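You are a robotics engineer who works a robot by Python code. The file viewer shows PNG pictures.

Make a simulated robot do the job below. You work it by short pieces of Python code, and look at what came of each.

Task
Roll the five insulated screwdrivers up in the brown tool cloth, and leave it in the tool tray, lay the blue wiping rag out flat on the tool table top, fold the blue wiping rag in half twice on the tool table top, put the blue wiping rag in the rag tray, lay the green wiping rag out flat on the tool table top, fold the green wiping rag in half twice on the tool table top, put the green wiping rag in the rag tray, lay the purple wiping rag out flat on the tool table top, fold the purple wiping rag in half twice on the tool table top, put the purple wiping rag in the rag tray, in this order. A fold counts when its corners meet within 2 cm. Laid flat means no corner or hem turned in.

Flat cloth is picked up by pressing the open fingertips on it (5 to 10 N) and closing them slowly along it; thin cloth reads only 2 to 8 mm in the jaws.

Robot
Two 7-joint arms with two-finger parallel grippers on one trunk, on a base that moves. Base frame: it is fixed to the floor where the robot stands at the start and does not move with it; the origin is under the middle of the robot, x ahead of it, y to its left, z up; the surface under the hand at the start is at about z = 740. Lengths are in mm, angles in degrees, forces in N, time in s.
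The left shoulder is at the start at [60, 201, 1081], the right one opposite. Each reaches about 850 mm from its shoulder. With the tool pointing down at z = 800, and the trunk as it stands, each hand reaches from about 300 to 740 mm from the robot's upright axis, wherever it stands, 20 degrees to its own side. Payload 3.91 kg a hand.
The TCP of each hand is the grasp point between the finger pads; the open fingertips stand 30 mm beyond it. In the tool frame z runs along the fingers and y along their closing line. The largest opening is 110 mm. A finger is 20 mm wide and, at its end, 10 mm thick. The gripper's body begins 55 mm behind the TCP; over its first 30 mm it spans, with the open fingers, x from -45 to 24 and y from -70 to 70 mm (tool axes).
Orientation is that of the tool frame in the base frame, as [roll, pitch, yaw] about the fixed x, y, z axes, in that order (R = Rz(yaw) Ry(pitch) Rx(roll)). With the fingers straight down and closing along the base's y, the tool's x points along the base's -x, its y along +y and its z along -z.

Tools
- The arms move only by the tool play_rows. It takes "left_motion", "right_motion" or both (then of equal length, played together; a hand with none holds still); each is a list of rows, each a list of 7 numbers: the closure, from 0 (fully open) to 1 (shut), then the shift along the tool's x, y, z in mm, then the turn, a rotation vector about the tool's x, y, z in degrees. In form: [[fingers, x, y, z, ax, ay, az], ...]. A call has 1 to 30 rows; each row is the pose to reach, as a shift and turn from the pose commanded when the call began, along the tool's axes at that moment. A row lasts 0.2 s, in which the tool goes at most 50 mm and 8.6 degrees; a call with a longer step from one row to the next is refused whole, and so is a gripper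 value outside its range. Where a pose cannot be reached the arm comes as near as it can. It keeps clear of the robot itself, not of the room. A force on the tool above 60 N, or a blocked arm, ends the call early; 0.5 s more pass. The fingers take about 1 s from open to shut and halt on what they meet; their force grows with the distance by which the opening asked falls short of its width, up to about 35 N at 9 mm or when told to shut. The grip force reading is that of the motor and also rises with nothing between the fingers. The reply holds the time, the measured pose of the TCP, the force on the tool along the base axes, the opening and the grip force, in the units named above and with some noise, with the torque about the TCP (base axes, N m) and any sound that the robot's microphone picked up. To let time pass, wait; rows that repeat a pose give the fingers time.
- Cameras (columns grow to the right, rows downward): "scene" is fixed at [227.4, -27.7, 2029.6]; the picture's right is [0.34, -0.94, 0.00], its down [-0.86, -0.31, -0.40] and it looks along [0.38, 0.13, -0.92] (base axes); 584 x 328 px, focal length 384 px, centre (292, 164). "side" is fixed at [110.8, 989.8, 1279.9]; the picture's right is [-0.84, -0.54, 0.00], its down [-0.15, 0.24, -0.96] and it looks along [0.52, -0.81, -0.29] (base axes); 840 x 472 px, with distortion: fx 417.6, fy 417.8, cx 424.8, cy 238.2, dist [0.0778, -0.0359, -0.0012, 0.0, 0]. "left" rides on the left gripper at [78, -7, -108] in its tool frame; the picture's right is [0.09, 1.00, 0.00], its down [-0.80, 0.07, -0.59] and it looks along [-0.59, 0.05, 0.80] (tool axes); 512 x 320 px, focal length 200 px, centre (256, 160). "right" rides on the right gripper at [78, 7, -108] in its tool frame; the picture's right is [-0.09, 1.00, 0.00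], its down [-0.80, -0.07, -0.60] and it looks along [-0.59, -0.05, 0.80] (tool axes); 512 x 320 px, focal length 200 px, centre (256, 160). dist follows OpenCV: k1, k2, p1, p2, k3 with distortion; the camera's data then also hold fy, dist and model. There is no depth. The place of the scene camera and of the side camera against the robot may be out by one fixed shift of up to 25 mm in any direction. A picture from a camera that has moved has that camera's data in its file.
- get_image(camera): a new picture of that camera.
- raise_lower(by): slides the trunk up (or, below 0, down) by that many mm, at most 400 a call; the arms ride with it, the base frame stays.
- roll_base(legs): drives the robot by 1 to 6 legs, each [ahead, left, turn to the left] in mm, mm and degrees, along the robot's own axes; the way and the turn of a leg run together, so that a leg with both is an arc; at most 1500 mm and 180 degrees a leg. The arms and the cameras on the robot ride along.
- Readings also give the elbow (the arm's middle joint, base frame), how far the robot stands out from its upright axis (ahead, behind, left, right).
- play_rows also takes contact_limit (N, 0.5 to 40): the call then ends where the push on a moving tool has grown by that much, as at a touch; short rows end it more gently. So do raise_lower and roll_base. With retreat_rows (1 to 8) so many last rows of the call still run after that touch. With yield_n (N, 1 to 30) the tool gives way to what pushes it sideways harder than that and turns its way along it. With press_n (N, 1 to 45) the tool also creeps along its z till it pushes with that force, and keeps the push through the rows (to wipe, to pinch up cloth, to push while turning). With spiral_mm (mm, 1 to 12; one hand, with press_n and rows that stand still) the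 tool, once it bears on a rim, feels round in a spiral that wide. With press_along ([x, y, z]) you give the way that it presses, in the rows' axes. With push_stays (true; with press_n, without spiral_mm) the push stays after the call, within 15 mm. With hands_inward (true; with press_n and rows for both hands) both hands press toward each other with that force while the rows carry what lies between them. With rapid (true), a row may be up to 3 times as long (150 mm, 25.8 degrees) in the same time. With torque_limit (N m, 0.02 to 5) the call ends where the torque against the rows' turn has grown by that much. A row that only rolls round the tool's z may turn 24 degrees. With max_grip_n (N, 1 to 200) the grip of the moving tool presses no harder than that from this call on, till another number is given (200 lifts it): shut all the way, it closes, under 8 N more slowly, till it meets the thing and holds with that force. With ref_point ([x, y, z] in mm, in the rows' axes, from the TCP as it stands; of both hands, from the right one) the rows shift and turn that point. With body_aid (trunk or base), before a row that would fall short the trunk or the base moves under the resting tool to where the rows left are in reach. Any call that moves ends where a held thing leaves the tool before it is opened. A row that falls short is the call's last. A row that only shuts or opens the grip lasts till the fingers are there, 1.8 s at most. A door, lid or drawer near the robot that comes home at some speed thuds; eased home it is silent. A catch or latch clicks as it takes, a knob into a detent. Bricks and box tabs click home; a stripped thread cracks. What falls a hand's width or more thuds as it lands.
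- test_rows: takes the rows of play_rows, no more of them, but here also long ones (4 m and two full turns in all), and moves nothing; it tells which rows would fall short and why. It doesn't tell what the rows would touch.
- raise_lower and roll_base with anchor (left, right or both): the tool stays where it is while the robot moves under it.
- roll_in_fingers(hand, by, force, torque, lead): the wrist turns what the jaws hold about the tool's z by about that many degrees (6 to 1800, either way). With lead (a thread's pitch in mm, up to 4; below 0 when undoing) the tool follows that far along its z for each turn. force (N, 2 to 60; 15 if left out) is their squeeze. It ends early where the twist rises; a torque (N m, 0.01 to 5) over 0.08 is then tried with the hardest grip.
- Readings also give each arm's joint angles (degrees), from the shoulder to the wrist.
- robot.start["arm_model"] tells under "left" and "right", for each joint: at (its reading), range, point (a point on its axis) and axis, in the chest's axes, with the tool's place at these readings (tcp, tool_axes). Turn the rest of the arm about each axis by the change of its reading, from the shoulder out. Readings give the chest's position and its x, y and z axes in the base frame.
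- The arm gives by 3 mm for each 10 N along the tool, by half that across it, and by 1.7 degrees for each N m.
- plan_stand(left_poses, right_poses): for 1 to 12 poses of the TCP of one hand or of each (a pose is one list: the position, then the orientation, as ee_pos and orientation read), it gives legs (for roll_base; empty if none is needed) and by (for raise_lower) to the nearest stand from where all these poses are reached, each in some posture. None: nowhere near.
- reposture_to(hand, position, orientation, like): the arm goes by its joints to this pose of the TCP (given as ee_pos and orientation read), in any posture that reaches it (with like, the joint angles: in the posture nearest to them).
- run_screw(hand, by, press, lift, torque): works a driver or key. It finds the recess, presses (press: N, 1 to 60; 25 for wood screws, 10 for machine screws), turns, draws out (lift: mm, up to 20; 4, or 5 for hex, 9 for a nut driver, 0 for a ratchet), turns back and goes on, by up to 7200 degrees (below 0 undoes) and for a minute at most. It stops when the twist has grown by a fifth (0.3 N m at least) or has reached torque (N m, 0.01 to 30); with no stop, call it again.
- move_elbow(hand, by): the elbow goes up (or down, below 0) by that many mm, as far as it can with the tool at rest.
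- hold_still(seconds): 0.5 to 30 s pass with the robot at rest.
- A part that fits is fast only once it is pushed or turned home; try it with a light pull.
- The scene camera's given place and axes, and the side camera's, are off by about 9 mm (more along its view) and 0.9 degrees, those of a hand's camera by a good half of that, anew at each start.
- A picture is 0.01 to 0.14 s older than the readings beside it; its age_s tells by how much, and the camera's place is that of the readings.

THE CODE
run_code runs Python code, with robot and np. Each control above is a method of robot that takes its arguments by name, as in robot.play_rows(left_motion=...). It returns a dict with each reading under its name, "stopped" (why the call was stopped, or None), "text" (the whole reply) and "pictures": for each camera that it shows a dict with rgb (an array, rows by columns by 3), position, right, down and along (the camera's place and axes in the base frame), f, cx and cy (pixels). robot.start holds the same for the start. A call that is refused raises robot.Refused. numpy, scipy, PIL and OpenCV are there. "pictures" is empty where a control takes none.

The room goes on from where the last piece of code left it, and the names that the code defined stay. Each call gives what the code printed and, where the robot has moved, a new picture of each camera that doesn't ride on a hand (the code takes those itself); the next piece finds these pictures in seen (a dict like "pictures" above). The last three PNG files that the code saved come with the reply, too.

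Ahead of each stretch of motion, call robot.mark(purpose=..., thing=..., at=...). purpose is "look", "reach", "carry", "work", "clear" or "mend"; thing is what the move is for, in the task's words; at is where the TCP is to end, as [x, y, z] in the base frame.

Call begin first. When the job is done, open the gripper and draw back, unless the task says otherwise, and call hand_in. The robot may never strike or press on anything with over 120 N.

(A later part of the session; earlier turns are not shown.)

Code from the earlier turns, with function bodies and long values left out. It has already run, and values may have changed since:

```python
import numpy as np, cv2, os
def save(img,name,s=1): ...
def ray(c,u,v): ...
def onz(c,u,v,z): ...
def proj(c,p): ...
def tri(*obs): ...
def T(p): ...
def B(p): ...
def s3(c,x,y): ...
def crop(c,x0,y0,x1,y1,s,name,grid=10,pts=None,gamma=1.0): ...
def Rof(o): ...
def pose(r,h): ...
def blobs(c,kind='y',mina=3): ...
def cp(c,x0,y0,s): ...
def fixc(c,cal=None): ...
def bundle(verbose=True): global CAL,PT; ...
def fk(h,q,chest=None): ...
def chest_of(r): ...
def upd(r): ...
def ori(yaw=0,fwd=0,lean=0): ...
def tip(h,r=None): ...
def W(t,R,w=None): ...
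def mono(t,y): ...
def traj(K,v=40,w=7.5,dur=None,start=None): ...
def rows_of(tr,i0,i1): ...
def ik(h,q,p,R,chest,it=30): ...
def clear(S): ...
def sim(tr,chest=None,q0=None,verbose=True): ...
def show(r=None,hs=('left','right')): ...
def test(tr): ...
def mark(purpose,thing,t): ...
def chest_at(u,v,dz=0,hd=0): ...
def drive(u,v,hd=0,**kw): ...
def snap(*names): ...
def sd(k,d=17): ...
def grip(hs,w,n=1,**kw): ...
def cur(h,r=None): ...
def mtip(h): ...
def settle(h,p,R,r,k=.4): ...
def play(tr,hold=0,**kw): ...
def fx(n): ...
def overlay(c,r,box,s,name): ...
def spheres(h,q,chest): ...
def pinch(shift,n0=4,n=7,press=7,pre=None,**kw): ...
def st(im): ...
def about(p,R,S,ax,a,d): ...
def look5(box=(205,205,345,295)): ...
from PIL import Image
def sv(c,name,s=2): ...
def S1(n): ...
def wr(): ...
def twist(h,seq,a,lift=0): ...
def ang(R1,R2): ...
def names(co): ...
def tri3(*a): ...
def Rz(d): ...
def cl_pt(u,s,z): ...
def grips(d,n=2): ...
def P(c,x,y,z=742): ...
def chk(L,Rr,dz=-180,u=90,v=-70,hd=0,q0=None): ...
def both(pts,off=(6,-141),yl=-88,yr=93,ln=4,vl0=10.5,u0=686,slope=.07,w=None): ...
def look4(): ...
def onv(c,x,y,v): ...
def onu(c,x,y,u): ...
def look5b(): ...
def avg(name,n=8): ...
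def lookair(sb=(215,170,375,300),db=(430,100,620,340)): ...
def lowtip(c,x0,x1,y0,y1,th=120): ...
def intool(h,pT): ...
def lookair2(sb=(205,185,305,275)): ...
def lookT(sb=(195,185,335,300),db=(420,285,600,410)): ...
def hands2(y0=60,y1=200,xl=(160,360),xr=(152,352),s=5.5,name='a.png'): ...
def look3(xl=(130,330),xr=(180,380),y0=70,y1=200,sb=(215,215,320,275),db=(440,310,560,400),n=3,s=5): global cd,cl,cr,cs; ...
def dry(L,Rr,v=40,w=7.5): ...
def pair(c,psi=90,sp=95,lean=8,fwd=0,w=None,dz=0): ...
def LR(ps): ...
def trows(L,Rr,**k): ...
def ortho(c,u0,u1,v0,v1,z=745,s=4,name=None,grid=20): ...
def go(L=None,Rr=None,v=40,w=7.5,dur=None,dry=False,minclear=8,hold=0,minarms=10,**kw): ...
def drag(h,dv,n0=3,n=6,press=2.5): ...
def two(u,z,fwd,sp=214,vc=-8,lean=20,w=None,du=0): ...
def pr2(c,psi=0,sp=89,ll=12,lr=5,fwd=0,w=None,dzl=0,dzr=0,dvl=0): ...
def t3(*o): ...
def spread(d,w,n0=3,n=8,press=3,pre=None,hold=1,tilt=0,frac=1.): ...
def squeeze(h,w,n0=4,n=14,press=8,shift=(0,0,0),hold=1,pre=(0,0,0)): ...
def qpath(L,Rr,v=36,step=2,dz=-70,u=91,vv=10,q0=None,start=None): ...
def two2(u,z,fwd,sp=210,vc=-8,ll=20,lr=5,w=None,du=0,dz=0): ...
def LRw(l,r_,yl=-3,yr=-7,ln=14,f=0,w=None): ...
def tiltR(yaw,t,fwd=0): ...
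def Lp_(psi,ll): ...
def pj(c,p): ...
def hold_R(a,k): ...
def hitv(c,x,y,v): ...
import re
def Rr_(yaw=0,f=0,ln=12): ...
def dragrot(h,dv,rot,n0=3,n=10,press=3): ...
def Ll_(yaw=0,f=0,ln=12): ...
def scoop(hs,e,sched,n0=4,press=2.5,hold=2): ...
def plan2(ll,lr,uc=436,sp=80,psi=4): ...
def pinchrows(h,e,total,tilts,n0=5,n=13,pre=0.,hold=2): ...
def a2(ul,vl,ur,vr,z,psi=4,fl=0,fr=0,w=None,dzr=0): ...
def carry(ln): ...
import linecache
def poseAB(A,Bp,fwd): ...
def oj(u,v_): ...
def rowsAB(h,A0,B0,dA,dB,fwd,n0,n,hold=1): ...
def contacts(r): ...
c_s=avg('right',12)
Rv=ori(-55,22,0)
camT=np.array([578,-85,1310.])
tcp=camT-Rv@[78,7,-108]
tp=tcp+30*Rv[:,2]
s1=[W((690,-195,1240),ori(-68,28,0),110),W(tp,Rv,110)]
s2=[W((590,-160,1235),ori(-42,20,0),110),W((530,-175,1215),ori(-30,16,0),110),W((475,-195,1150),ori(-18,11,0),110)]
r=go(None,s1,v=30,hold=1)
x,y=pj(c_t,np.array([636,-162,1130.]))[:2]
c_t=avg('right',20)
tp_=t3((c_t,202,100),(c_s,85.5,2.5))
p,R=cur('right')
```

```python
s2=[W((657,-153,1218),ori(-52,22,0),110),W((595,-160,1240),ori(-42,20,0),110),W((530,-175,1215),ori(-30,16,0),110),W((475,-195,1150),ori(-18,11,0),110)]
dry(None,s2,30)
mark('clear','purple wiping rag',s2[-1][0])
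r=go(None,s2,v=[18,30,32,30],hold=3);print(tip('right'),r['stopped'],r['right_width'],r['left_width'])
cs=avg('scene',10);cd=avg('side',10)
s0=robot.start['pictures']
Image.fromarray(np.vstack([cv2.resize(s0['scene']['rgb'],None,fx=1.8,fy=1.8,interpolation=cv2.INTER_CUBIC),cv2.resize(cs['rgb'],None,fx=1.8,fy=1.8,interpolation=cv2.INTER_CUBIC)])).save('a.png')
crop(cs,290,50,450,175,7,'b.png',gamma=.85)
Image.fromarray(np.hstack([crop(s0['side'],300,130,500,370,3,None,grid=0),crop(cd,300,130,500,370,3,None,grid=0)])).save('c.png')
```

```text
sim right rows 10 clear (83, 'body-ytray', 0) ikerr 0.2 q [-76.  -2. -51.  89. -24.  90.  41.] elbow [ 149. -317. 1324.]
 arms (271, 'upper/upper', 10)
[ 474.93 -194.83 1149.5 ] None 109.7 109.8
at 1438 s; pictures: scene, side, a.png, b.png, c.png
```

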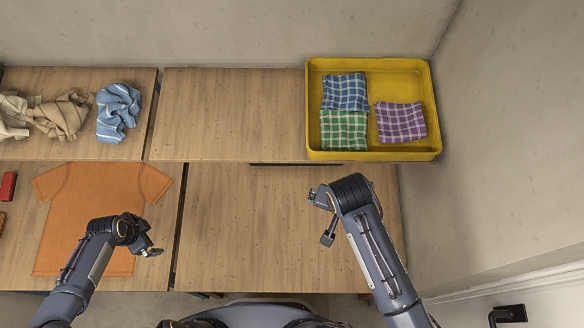

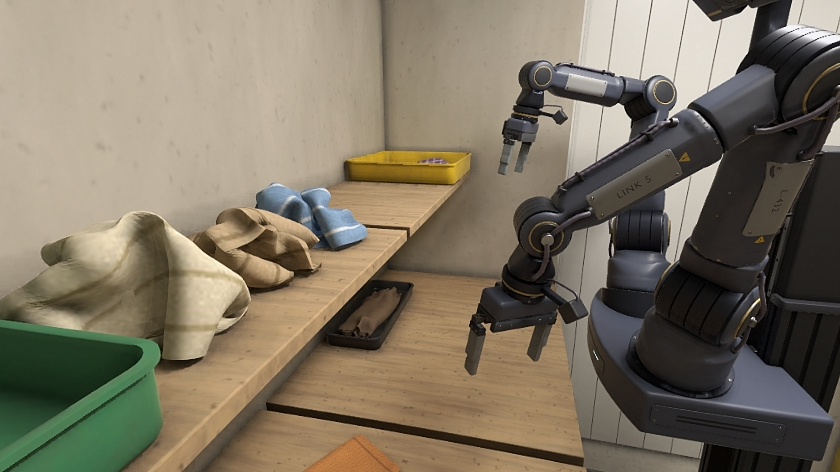

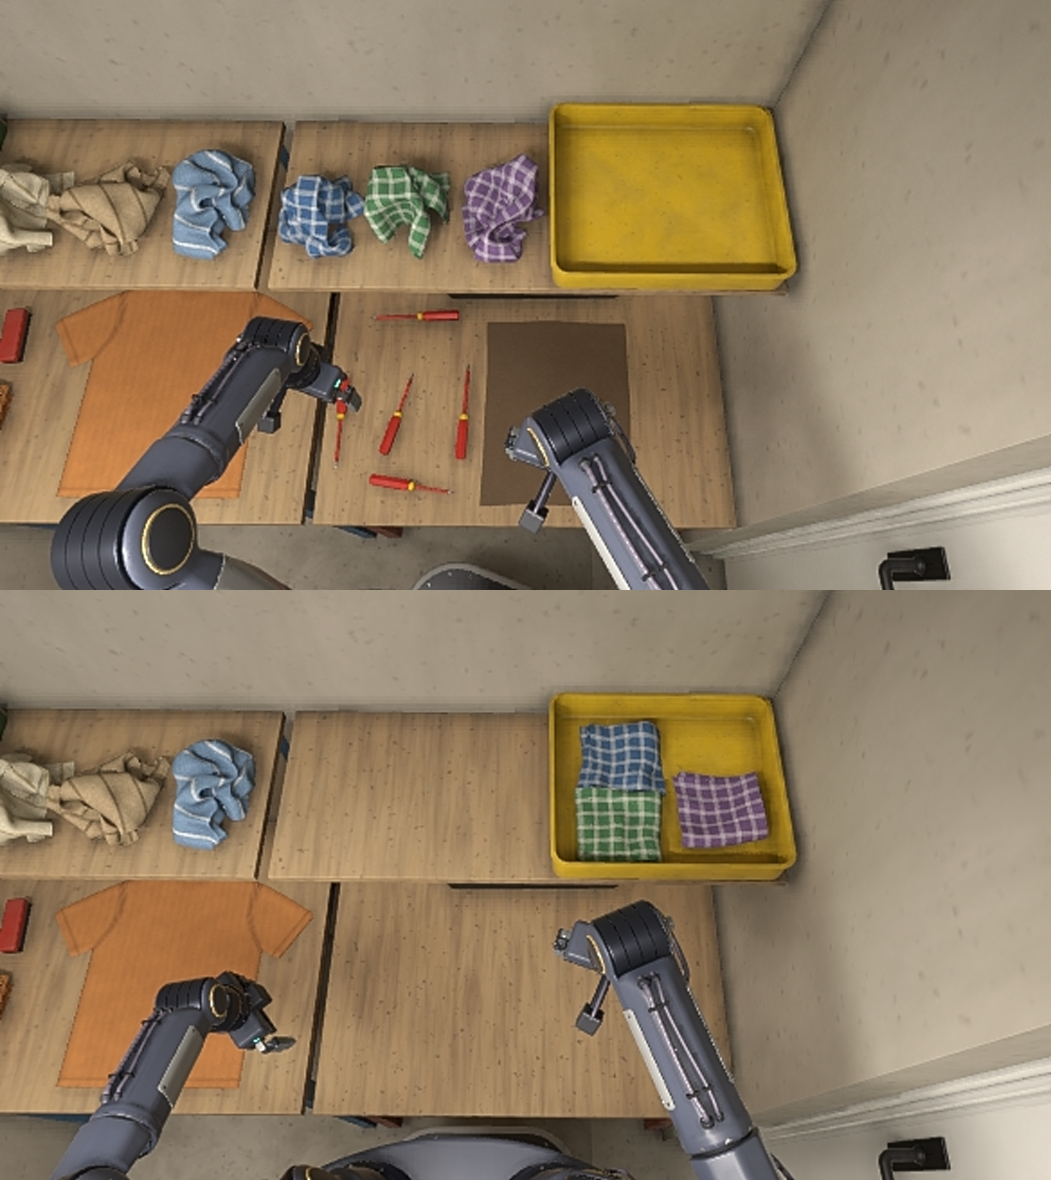

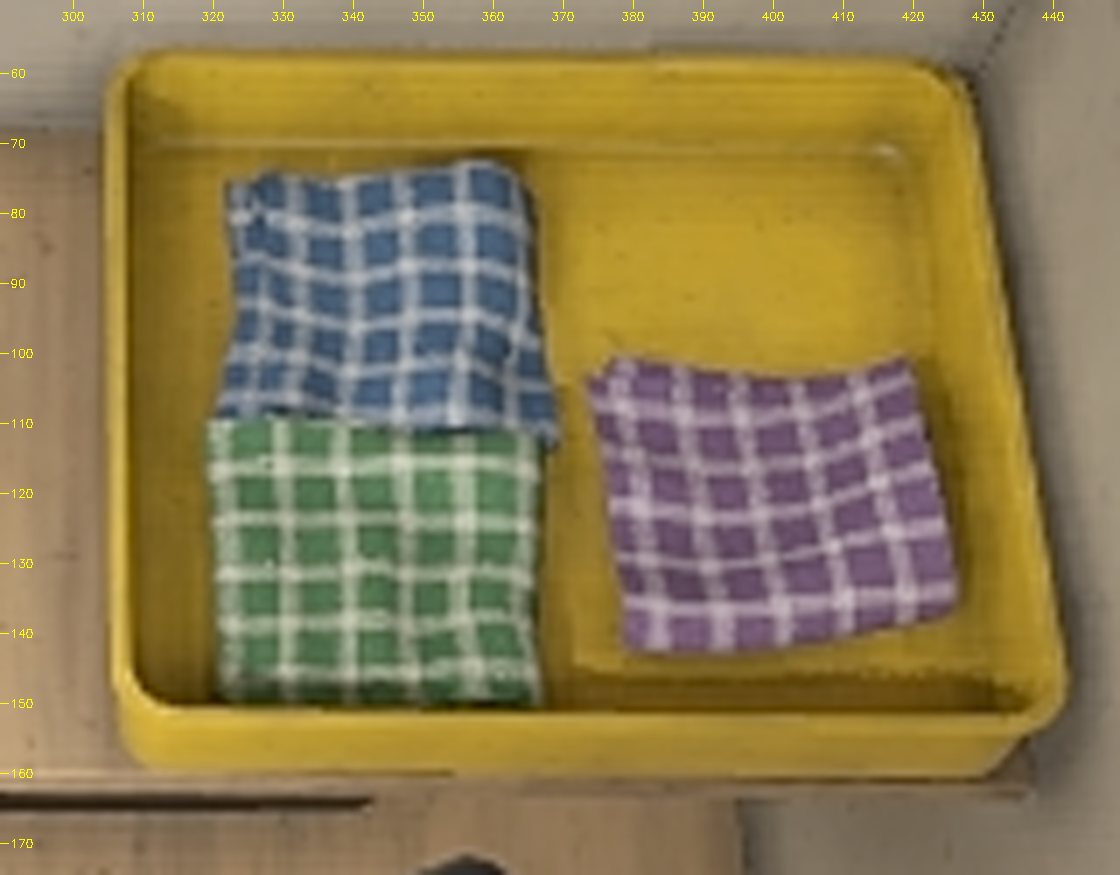

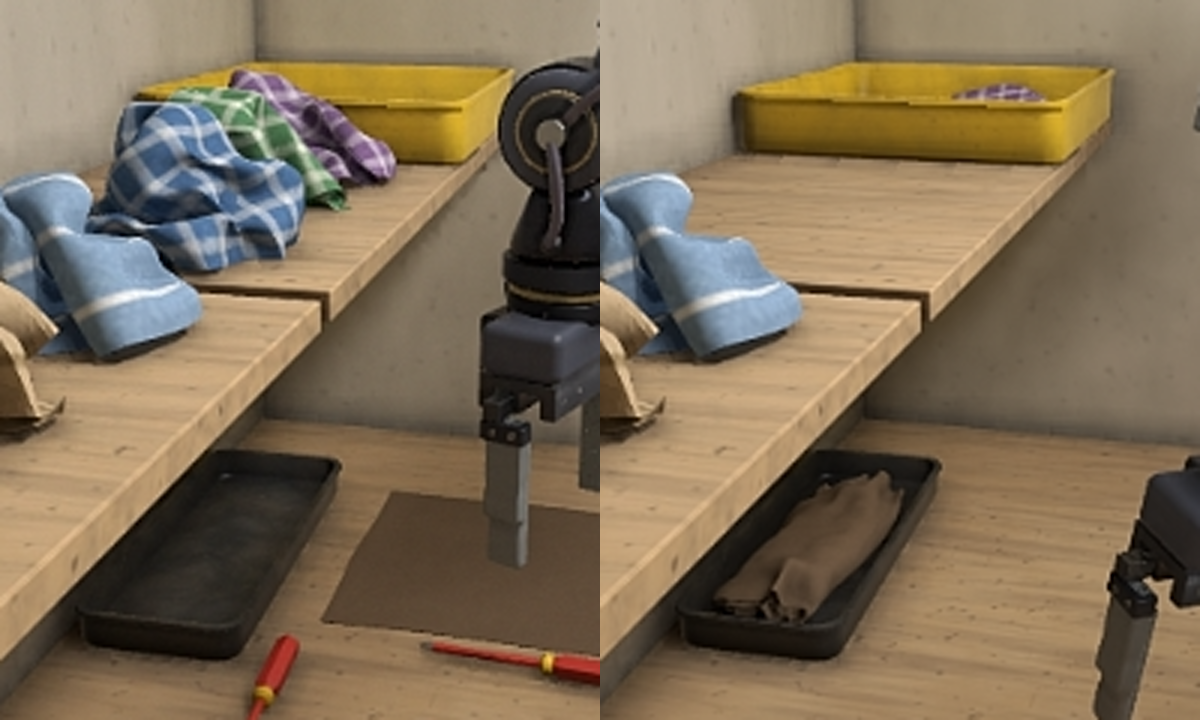

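Request:
hand_in()

```text
Handed in.
```

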